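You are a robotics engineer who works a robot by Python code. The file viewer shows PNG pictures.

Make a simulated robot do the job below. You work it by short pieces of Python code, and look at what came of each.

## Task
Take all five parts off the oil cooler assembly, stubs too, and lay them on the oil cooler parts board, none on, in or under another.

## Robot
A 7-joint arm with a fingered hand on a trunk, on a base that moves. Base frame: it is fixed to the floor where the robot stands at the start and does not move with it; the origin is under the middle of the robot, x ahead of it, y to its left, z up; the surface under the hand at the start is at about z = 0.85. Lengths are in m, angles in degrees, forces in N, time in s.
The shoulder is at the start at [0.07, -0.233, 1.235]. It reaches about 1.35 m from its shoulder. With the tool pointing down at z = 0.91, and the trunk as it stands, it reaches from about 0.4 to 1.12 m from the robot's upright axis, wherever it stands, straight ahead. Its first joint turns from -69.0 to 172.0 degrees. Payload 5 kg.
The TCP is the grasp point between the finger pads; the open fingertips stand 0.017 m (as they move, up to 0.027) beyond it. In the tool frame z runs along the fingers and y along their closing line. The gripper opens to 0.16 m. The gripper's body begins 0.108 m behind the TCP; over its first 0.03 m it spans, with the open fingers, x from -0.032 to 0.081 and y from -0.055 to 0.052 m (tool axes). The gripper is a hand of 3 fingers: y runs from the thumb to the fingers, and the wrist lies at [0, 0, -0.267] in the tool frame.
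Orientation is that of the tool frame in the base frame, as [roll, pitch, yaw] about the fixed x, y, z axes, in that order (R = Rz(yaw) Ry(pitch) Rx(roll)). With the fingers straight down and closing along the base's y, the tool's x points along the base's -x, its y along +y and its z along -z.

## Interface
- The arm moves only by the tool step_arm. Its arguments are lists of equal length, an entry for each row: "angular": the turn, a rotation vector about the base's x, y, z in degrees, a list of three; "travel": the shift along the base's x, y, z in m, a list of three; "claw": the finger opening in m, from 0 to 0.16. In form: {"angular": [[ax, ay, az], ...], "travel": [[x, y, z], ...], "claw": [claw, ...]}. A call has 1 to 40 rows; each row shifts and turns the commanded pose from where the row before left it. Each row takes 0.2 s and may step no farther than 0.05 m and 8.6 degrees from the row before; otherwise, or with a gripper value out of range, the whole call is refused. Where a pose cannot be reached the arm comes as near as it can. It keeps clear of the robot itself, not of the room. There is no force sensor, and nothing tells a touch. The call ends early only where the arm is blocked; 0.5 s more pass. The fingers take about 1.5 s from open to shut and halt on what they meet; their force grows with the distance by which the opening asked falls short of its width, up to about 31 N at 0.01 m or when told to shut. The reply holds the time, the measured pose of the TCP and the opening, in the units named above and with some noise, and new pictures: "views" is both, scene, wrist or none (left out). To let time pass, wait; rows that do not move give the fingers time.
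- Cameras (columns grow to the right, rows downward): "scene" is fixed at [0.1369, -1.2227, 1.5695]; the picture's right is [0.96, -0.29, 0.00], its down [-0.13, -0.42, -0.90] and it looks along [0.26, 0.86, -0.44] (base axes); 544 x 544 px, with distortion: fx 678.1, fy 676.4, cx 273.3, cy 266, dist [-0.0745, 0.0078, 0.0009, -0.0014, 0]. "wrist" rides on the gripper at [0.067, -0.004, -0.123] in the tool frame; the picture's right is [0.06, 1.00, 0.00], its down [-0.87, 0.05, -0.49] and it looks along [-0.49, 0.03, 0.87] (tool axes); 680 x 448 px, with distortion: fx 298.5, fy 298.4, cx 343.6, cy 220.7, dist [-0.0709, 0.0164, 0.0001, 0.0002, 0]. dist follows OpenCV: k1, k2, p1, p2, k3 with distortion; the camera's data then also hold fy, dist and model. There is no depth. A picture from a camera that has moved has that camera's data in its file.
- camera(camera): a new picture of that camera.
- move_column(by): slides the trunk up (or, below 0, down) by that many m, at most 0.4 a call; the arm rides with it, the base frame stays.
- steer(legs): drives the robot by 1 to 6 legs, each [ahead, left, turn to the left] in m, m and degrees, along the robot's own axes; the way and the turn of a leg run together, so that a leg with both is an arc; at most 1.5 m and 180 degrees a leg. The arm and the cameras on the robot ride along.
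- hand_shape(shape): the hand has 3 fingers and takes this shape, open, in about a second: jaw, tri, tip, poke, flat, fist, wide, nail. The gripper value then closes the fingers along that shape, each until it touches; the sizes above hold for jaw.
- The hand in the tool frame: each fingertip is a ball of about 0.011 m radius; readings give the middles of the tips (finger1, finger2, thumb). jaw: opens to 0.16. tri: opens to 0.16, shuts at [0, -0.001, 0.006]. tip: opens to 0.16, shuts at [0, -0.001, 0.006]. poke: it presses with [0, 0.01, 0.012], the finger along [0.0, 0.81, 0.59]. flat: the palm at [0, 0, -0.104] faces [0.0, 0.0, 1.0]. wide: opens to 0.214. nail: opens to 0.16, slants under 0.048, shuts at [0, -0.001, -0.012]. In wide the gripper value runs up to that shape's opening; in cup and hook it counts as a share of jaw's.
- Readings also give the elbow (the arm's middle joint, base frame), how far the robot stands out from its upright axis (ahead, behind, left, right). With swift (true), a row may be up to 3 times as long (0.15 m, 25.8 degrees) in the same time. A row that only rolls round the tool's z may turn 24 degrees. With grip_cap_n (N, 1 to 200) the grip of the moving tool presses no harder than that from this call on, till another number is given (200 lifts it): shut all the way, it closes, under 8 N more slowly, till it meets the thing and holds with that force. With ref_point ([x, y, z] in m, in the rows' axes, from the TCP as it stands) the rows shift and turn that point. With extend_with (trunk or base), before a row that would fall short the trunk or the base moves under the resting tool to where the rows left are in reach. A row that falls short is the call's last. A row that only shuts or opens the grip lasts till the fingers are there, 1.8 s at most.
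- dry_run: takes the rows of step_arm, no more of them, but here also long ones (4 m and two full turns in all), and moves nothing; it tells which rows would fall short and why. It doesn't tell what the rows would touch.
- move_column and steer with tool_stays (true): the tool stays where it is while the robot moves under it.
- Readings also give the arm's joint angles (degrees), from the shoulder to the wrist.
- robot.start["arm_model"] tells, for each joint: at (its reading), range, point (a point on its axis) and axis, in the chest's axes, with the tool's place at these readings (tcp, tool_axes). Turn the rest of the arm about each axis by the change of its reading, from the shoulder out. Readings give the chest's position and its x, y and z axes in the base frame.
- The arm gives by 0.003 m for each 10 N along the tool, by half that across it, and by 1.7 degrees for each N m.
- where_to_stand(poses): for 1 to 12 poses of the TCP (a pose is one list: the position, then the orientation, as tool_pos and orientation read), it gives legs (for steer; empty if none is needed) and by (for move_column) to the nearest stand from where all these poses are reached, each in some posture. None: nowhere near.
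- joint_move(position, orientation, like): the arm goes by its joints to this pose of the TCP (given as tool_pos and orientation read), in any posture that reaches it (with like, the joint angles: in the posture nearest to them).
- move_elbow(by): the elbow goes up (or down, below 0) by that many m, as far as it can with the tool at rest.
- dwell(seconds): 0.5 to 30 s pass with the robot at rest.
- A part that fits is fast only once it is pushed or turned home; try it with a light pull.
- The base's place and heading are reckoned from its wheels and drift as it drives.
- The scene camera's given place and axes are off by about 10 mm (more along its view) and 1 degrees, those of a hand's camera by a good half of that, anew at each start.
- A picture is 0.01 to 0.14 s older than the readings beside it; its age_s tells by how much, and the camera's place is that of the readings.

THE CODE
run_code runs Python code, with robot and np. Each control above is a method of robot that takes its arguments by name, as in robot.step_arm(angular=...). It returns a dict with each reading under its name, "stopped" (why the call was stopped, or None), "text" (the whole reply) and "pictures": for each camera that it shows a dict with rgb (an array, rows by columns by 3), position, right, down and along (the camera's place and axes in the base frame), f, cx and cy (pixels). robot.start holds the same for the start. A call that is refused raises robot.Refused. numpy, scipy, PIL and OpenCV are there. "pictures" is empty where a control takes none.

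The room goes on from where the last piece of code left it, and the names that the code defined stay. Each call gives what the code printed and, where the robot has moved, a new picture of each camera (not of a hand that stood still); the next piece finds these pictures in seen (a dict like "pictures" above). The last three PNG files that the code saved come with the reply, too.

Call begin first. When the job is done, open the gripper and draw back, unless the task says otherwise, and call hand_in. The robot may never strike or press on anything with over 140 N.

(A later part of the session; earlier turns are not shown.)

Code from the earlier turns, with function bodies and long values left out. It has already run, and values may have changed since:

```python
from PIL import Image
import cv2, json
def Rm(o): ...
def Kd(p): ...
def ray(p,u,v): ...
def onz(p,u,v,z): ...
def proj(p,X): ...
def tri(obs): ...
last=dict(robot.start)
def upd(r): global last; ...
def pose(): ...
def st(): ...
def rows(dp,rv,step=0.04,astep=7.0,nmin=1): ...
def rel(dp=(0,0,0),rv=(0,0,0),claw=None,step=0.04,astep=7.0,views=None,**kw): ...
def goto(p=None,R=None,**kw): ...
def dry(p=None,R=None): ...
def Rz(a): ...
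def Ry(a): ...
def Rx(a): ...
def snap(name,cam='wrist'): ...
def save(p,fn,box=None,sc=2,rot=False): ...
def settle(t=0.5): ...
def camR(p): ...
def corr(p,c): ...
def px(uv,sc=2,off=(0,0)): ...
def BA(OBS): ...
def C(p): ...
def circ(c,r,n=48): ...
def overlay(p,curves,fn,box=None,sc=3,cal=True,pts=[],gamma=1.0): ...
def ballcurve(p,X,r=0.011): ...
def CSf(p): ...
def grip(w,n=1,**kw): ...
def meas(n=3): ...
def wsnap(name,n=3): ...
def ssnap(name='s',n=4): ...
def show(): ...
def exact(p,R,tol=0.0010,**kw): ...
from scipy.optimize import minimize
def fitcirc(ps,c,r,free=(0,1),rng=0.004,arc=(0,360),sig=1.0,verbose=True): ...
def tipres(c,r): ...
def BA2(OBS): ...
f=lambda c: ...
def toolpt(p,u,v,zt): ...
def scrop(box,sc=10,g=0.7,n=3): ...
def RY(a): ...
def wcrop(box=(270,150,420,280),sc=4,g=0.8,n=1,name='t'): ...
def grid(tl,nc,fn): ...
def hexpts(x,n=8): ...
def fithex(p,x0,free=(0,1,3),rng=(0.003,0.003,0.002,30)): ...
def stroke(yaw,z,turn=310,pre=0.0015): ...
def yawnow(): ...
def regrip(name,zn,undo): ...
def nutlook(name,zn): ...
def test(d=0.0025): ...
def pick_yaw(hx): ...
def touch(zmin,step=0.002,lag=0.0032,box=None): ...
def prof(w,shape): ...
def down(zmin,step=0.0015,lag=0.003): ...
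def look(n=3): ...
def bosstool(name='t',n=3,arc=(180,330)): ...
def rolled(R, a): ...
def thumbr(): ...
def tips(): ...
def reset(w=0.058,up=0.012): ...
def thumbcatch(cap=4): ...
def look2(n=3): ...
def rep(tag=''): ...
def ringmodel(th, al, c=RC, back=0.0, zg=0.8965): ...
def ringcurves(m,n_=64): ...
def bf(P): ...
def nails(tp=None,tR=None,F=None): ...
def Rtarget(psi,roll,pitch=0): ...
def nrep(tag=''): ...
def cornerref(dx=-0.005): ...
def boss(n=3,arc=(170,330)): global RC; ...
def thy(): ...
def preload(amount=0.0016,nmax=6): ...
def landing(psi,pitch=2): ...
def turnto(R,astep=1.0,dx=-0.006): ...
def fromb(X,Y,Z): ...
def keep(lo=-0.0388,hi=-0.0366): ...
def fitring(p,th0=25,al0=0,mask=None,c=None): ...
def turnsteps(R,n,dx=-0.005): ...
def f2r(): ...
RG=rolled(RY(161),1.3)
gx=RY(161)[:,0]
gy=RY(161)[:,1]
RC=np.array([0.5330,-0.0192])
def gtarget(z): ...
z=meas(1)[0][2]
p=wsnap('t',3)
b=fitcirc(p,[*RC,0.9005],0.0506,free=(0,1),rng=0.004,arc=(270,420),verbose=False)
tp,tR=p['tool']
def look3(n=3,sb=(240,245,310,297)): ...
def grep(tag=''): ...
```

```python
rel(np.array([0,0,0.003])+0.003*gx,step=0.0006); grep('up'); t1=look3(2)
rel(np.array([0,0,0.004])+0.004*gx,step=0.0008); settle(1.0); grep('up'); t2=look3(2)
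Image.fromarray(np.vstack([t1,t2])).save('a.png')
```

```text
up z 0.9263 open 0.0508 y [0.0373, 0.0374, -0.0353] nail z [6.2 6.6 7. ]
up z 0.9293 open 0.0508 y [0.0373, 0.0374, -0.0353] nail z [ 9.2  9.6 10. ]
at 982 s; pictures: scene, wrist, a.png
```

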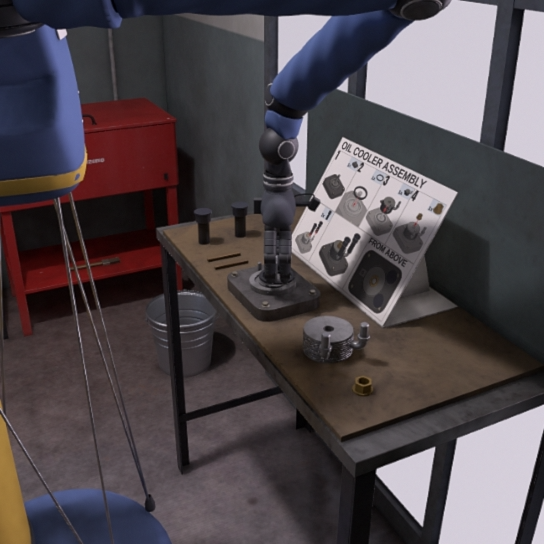

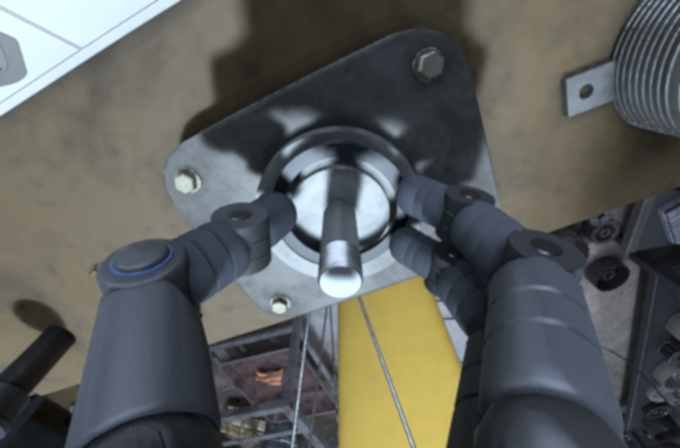

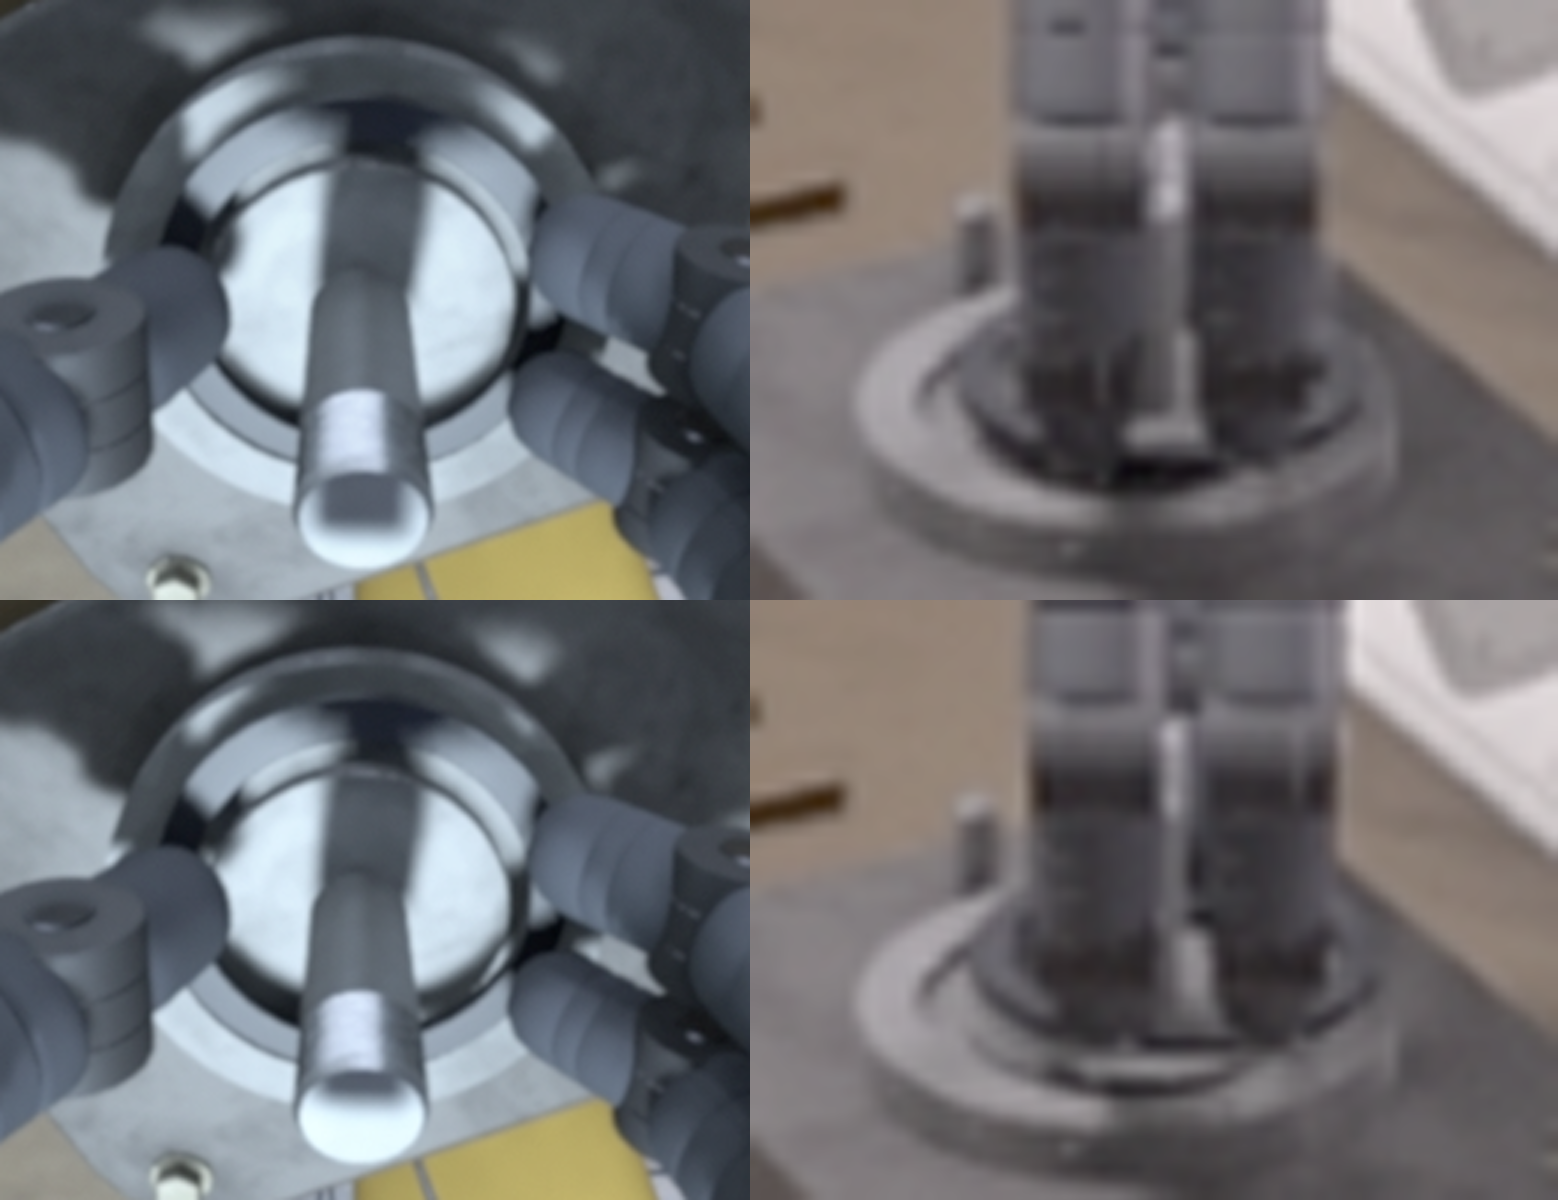

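```python
rel([0,0,0.035],step=0.002); grep('up')
if last['opening']>0.048:
    rel([0,0,0.036],step=0.002); grep('up')
Image.fromarray(look3(2,(240,222,320,290))).save('a.png')
p=wsnap('t',3)
PL=np.array([0.578,0.165])
overlay(p,[circ([*PL,0.862],0.038)],'b.png',sc=2,gamma=0.8)
```

```text
up z 0.9621 open 0.0508 y [0.0373, 0.0374, -0.0353] nail z [42.  42.4 42.8]
up z 0.9995 open 0.0508 y [0.0373, 0.0374, -0.0353] nail z [79.4 79.8 80.2]
at 989 s; pictures: scene, wrist, a.png, b.png
```

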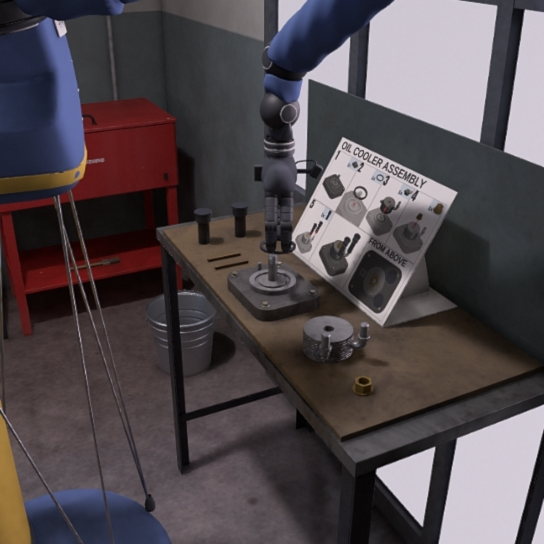

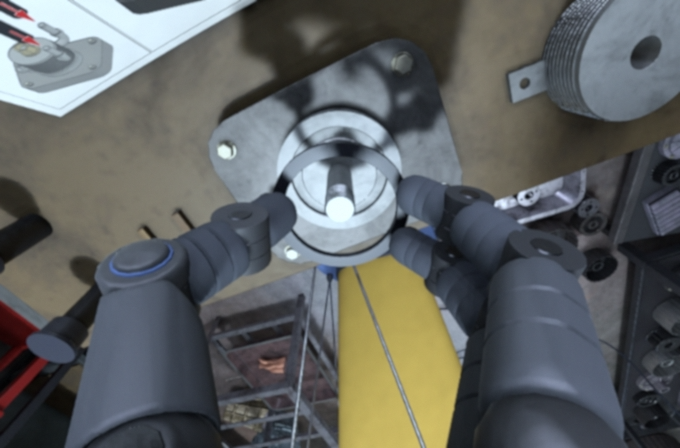

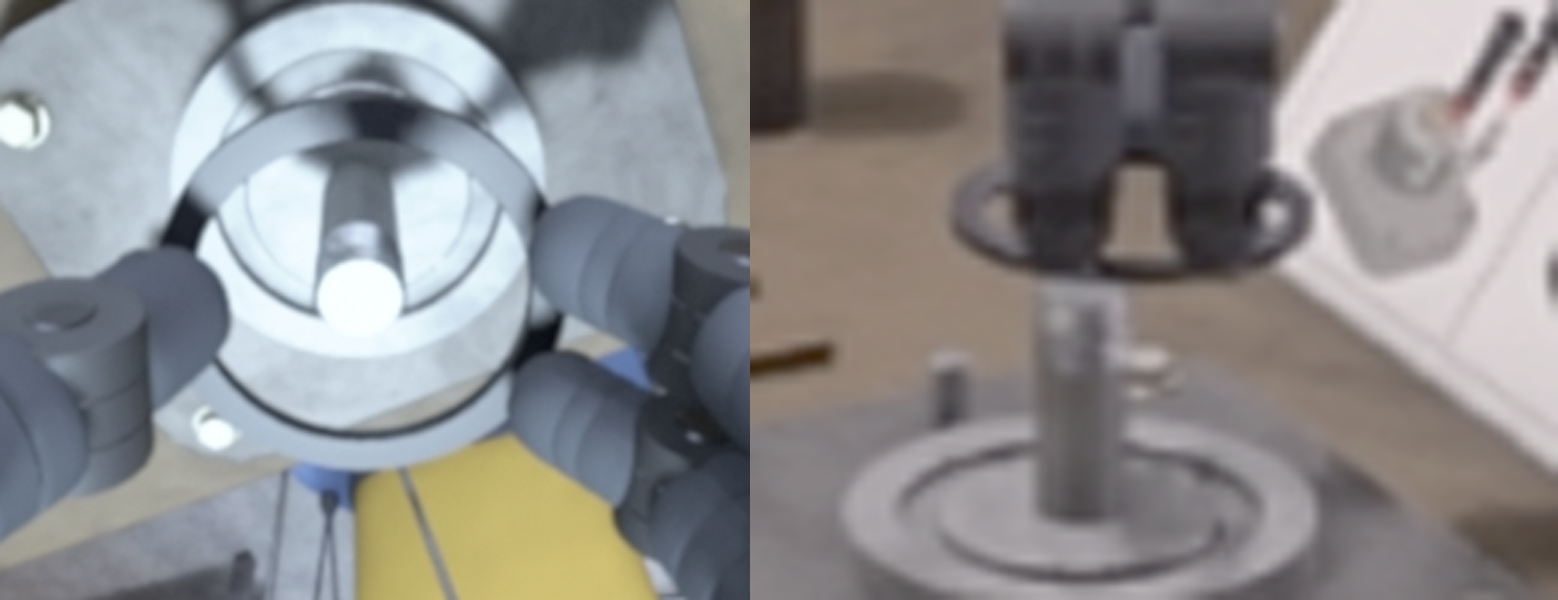

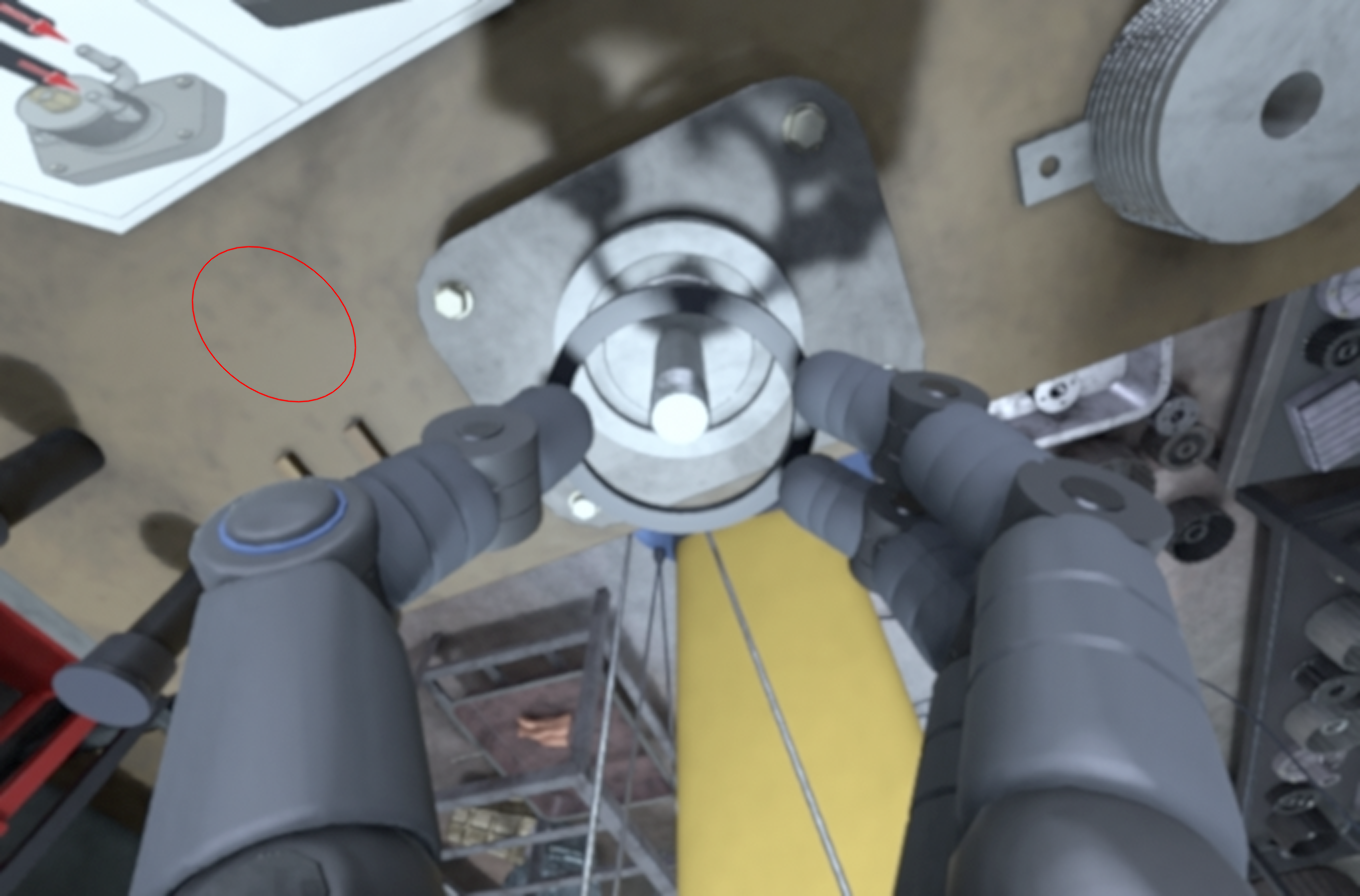

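```python
q=ssnap(n=2)
B0=np.array([0.636,0.20,0.862]); nn=np.array([0.988,0.152,0])
print(proj(q,B0))
d0=np.array([286,246])-proj(q,B0)[0]
o=minimize(lambda x:np.sum((proj(q,B0+nn*x[0]+[0,0,x[1]])[0]+d0-[342,138])**2),[0.1,0.2],method='Nelder-Mead'); print(o.x,np.degrees(np.arctan2(*o.x)))
L=np.arctan2(*o.x); nrm=-nn*np.cos(L)+np.array([0,0,np.sin(L)])
PL=np.array([0.575,0.165])
for dz in (0.10,0.15): print('camera clearance',(np.r_[PL,0.882]+0.10*gx+[0,0,dz]-B0)@nrm)
tp,tR=pose()
print(dry(np.r_[PL,0.882],RG))
goto(np.r_[PL,1.0]+0.002*gy,RG,step=0.005); grep('over'); st()
```

```text
[[285.8027 249.1681]]
[0.1452 0.2563] 29.526823079436422
camera clearance 0.03923073255623782
camera clearance 0.06387228075933174
every row is in reach
fingertips at the last pose, as now bent (base frame): [[0.577, 0.125, 0.876], [0.548, 0.135, 0.876], [0.586, 0.198, 0.876]]
over z 0.9999 open 0.0508 y [0.0373, 0.0374, -0.0353] nail z [79.8 80.3 80.5]
t 997.5 pos [0.5745, 0.1636, 0.9999] ori [178.7, 0.2, -19.2] open 0.0508 q [96.7, -0.3, -117.9, 105.9, -62.5, -0.4, -56.5]
at 998 s; pictures: scene, wrist
```

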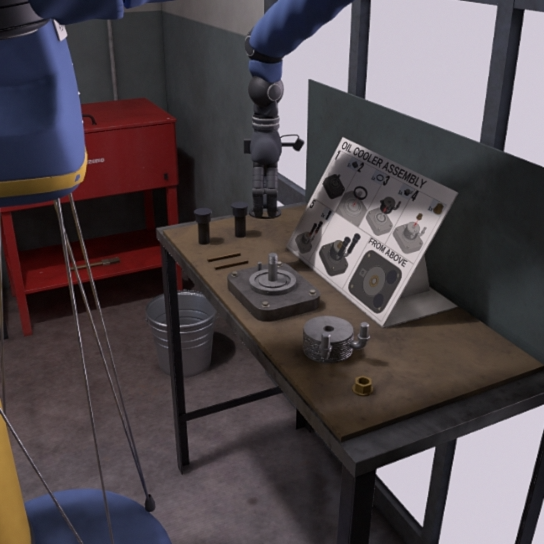

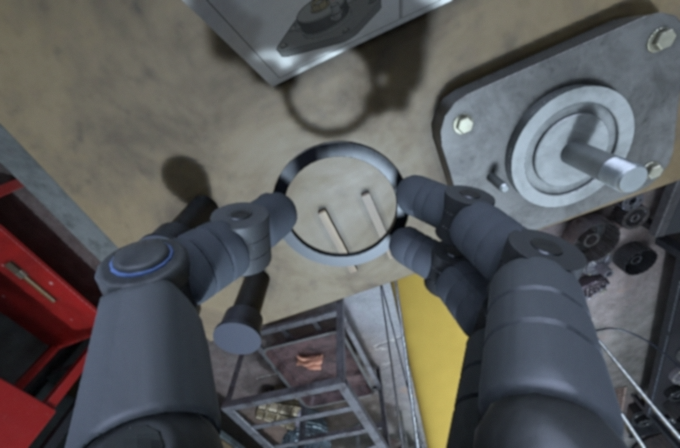

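```python
goto(np.r_[PL,0.893]+0.002*gy,RG,step=0.004); settle(); grep('low'); st()
p=wsnap('t',3); overlay(p,[circ([*PL,0.862],0.038)],'b.png',sc=2,gamma=0.8)
Image.fromarray(scrop((215,190,325,290),sc=9,n=3,g=0.7)).save('a.png')
```

```text
low z 0.8914 open 0.0508 y [0.0373, 0.0374, -0.0353] nail z [-28.6 -28.4 -27.9]
t 1003.9 pos [0.5774, 0.1635, 0.8914] ori [178.8, -0.3, -18.7] open 0.0508 q [88.7, -2.5, -123.8, 98.9, -58.1, -6.2, -61.2]
at 1004 s; pictures: scene, wrist, b.png, a.png
```

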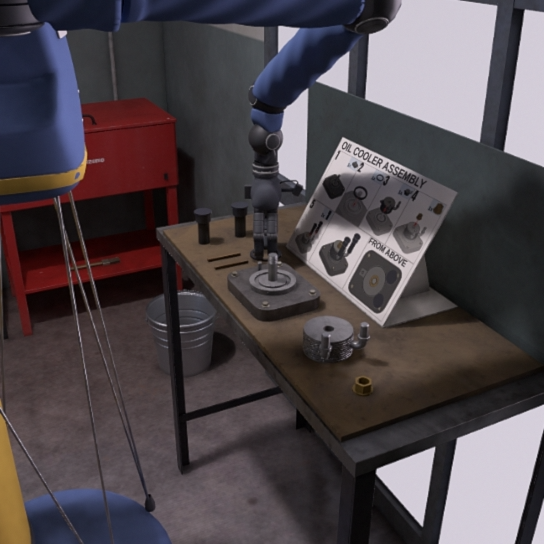

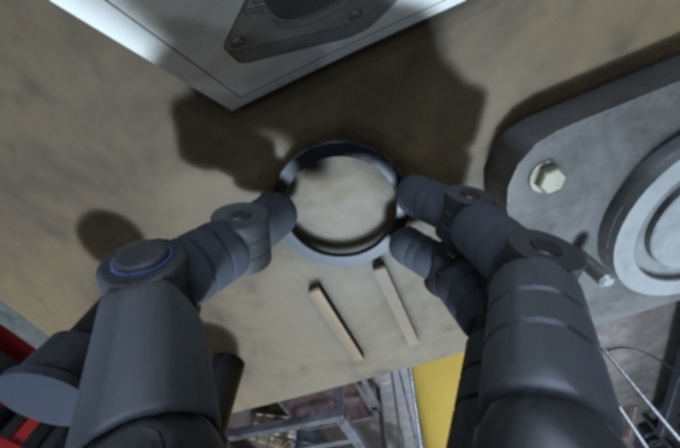

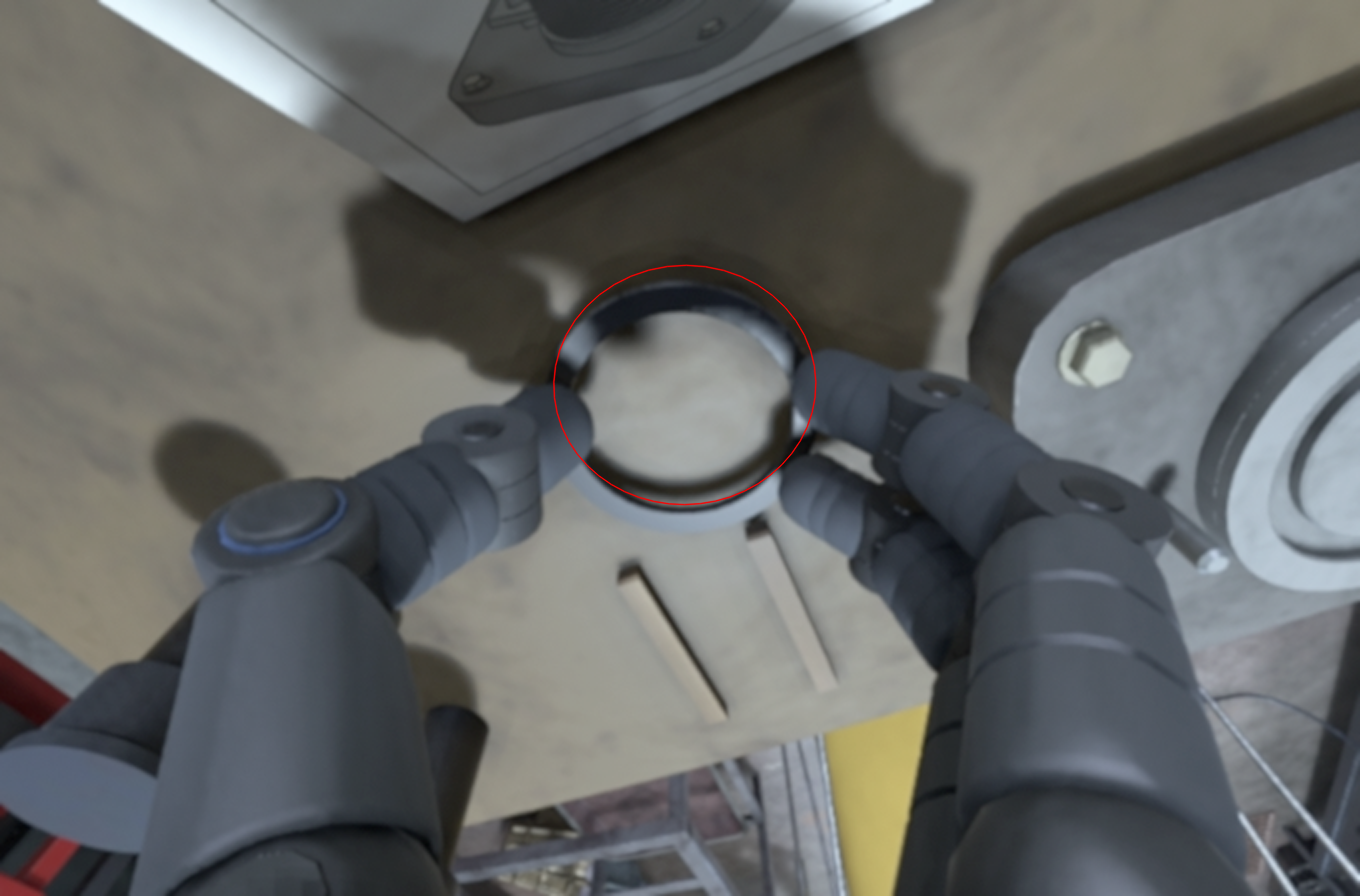

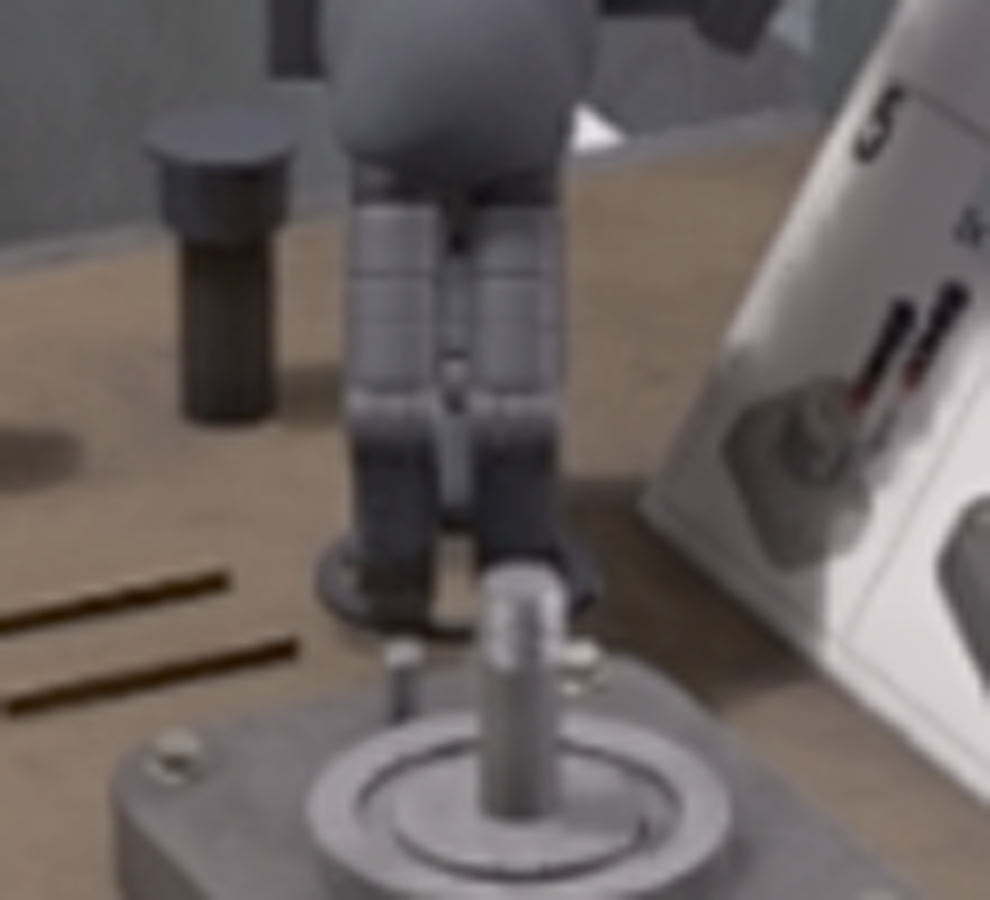

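```python
zc=meas(1)[0][2]
rel([0,0,0.8850-zc],step=0.001); zc=0.8850; grep('near')
for i in range(6):
    rel([0,0,-0.0012],step=0.0006); zc-=0.0012; print(round(zc,4),end=' '); grep('down')
    if last['tool_pos'][2]-zc>0.0028: break
grip(0.064,grip_cap_n=200); settle(); grep('open')
rel([0,0,0.02],step=0.002); rel([0,0,0.10],step=0.008); settle(); st()
p=wsnap('t',3); g=fitcirc(p,[*PL,0.866],0.0378,free=(0,1),rng=0.006)
overlay(p,[circ(g[:3],0.0378)],'b.png',sc=2,gamma=0.8)
```

```text
near z 0.8837 open 0.0508 y [0.0373, 0.0374, -0.0353] nail z [-36.3 -36.  -35.7]
0.8838 down z 0.8839 open 0.0508 y [0.0373, 0.0374, -0.0353] nail z [-36.2 -35.9 -35.4]
0.8826 down z 0.8834 open 0.0508 y [0.0373, 0.0374, -0.0353] nail z [-36.7 -36.4 -35.9]
0.8814 down z 0.8827 open 0.0509 y [0.0373, 0.0373, -0.0353] nail z [-37.4 -36.7 -36.5]
0.8802 down z 0.8822 open 0.051 y [0.0373, 0.0373, -0.0333] nail z [-38.  -37.3 -36.5]
0.879 down z 0.8824 open 0.051 y [0.0373, 0.0373, -0.0333] nail z [-38.  -37.3 -36.1]
open z 0.8807 open 0.0652 y [0.0421, 0.0419, -0.0453] nail z [-39.6 -39.7 -39.2]
t 1016.4 pos [0.5746, 0.1615, 0.9993] ori [178.7, -0.3, -18.7] open 0.0644 q [97.0, -0.6, -118.4, 105.9, -62.1, -0.6, -56.8]
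circle [0.5826 0.1717 0.866  0.0378] 0.224
at 1016 s; pictures: scene, wrist, b.png
```

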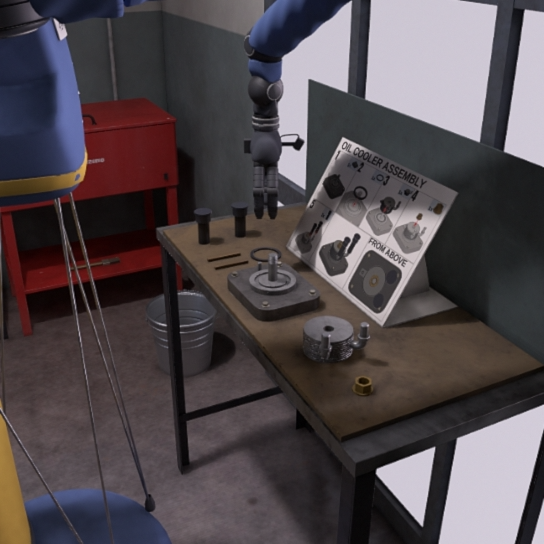

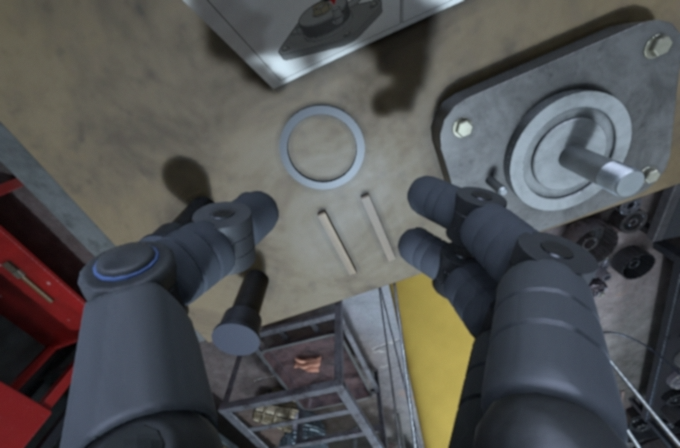

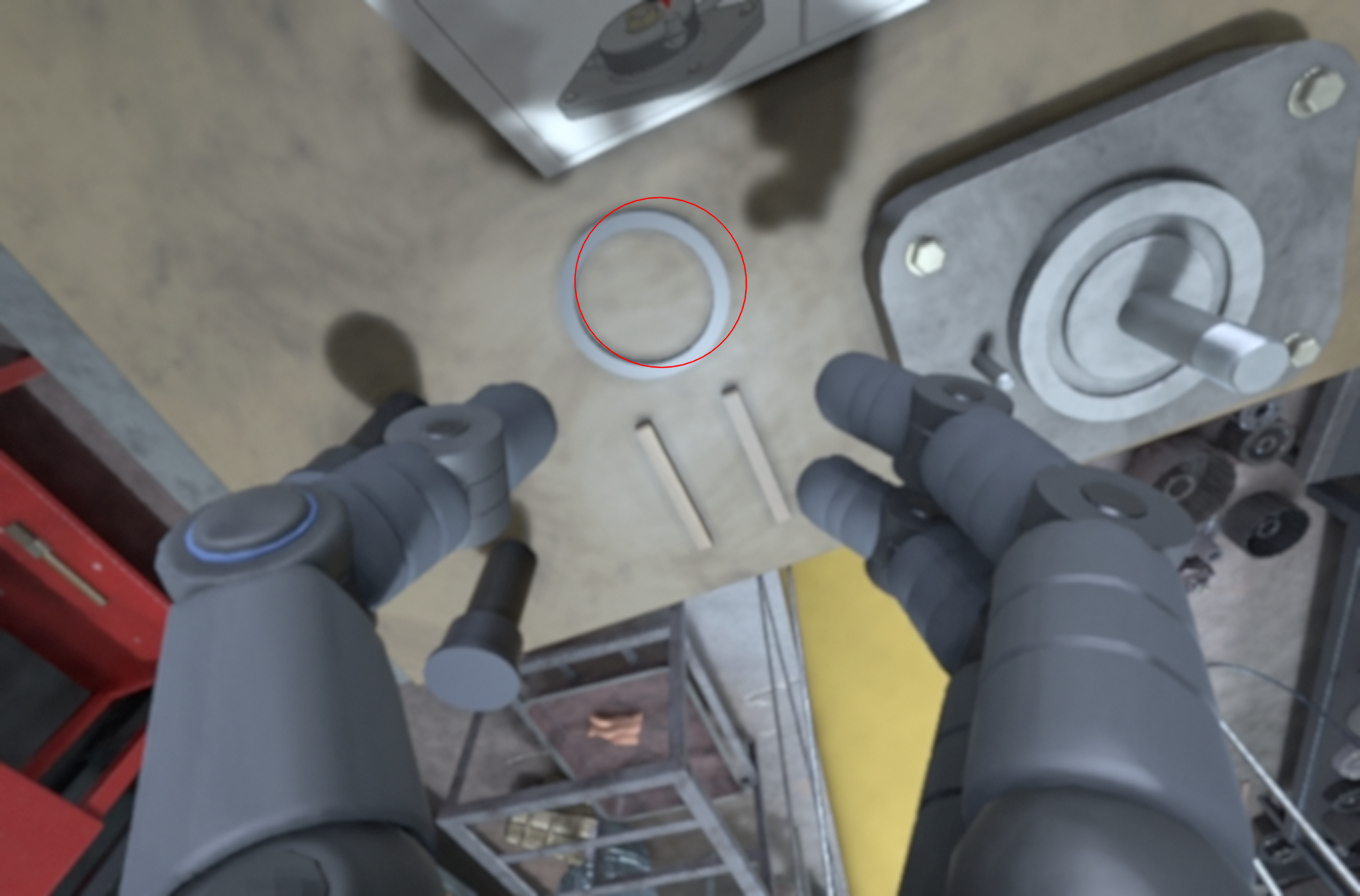

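```python
goto([0.52,0.10,1.12],RY(161),step=0.02); grip(0.14)
goto([0.56,-0.03,1.22],RY(180),step=0.025,astep=4); settle(3.0); st()
p=wsnap('fin',3)
Image.fromarray(cv2.resize(p['rgb'],None,fx=2,fy=2,interpolation=cv2.INTER_CUBIC)).save('a.png')
Image.fromarray(scrop((140,120,544,480),sc=3,n=4,g=0.8)).save('b.png')
b=fitcirc(p,[0.533,-0.019,0.9005],0.0506,free=(0,1),rng=0.008); print('base shift mm',np.linalg.norm(b[:2]-[0.5456,-0.024])*1000)
```

```text
t 1024.7 pos [0.5639, -0.0318, 1.2216] ori [180.0, -0.2, -0.1] open 0.1401 q [116.2, 23.7, -112.2, 128.4, -66.8, 11.6, -77.5]
circle [ 0.532  -0.0194  0.9005  0.0506] 0.422
base shift mm 14.381260919961203
at 1025 s; pictures: scene, wrist, a.png, b.png
```

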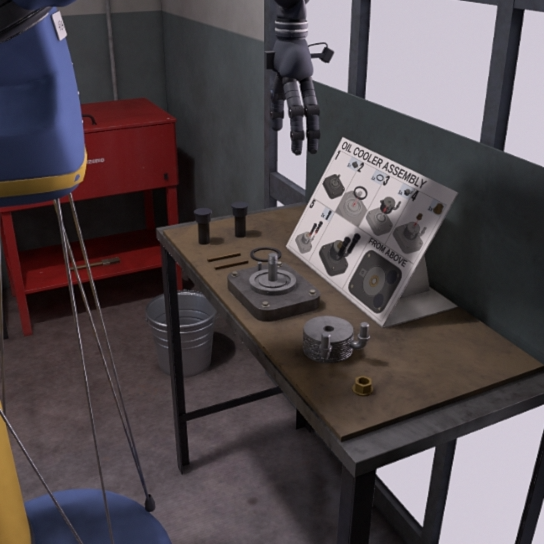

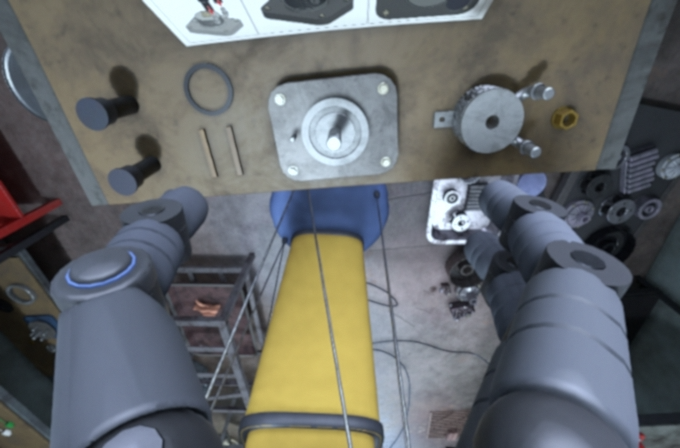

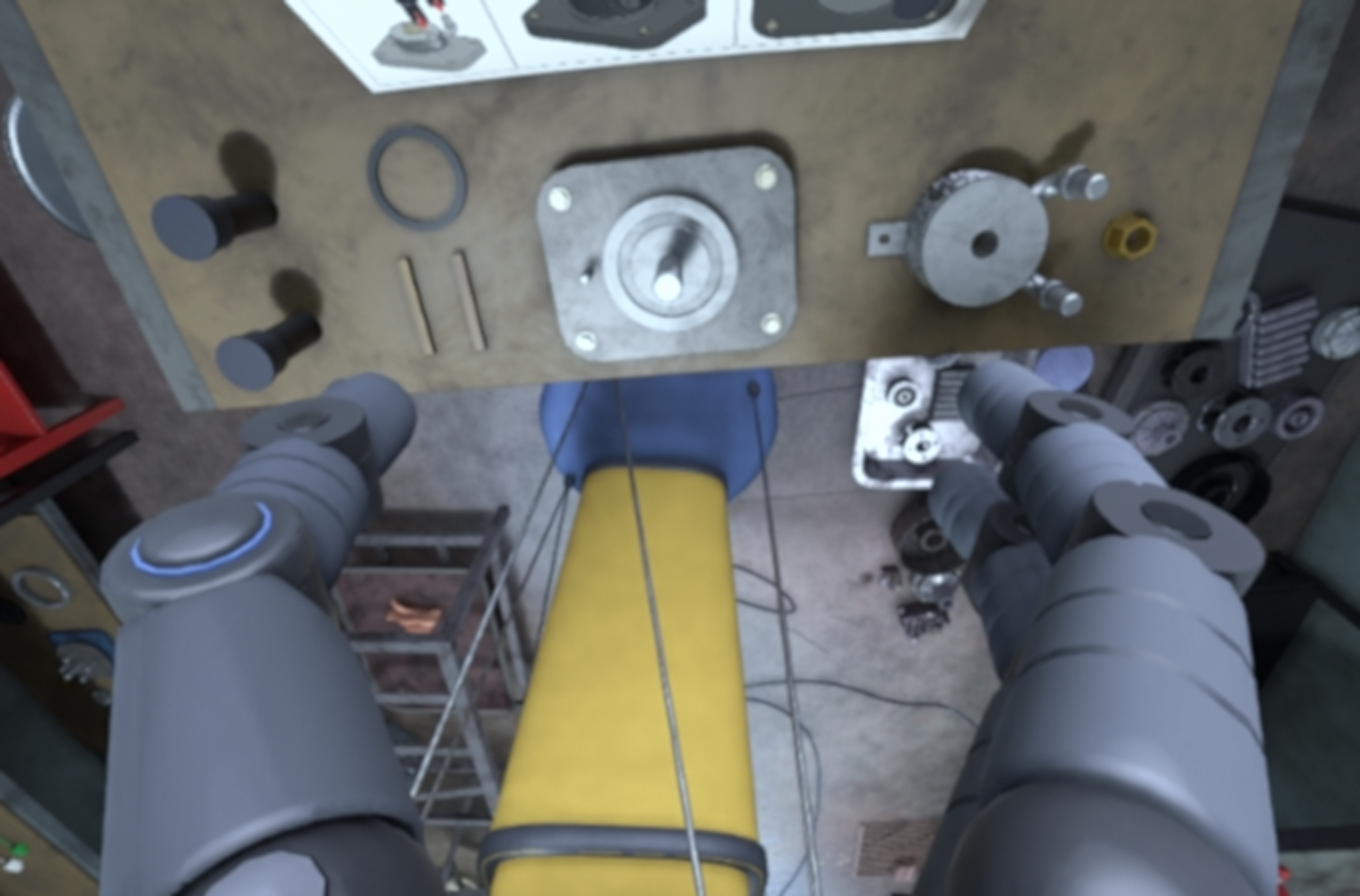

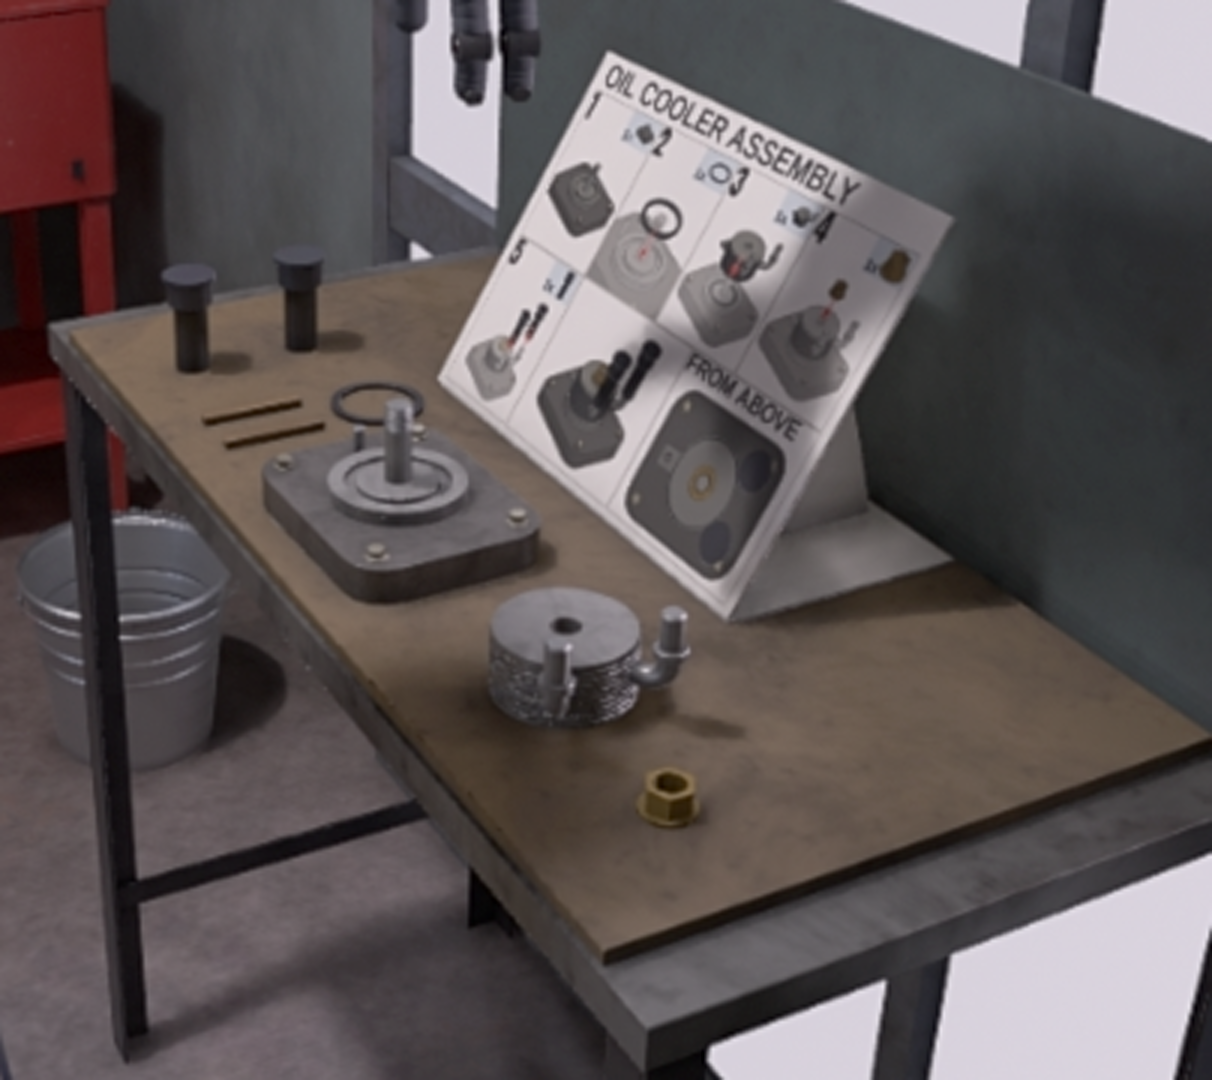

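Request:
hand_in()

```text
Handed in.
```

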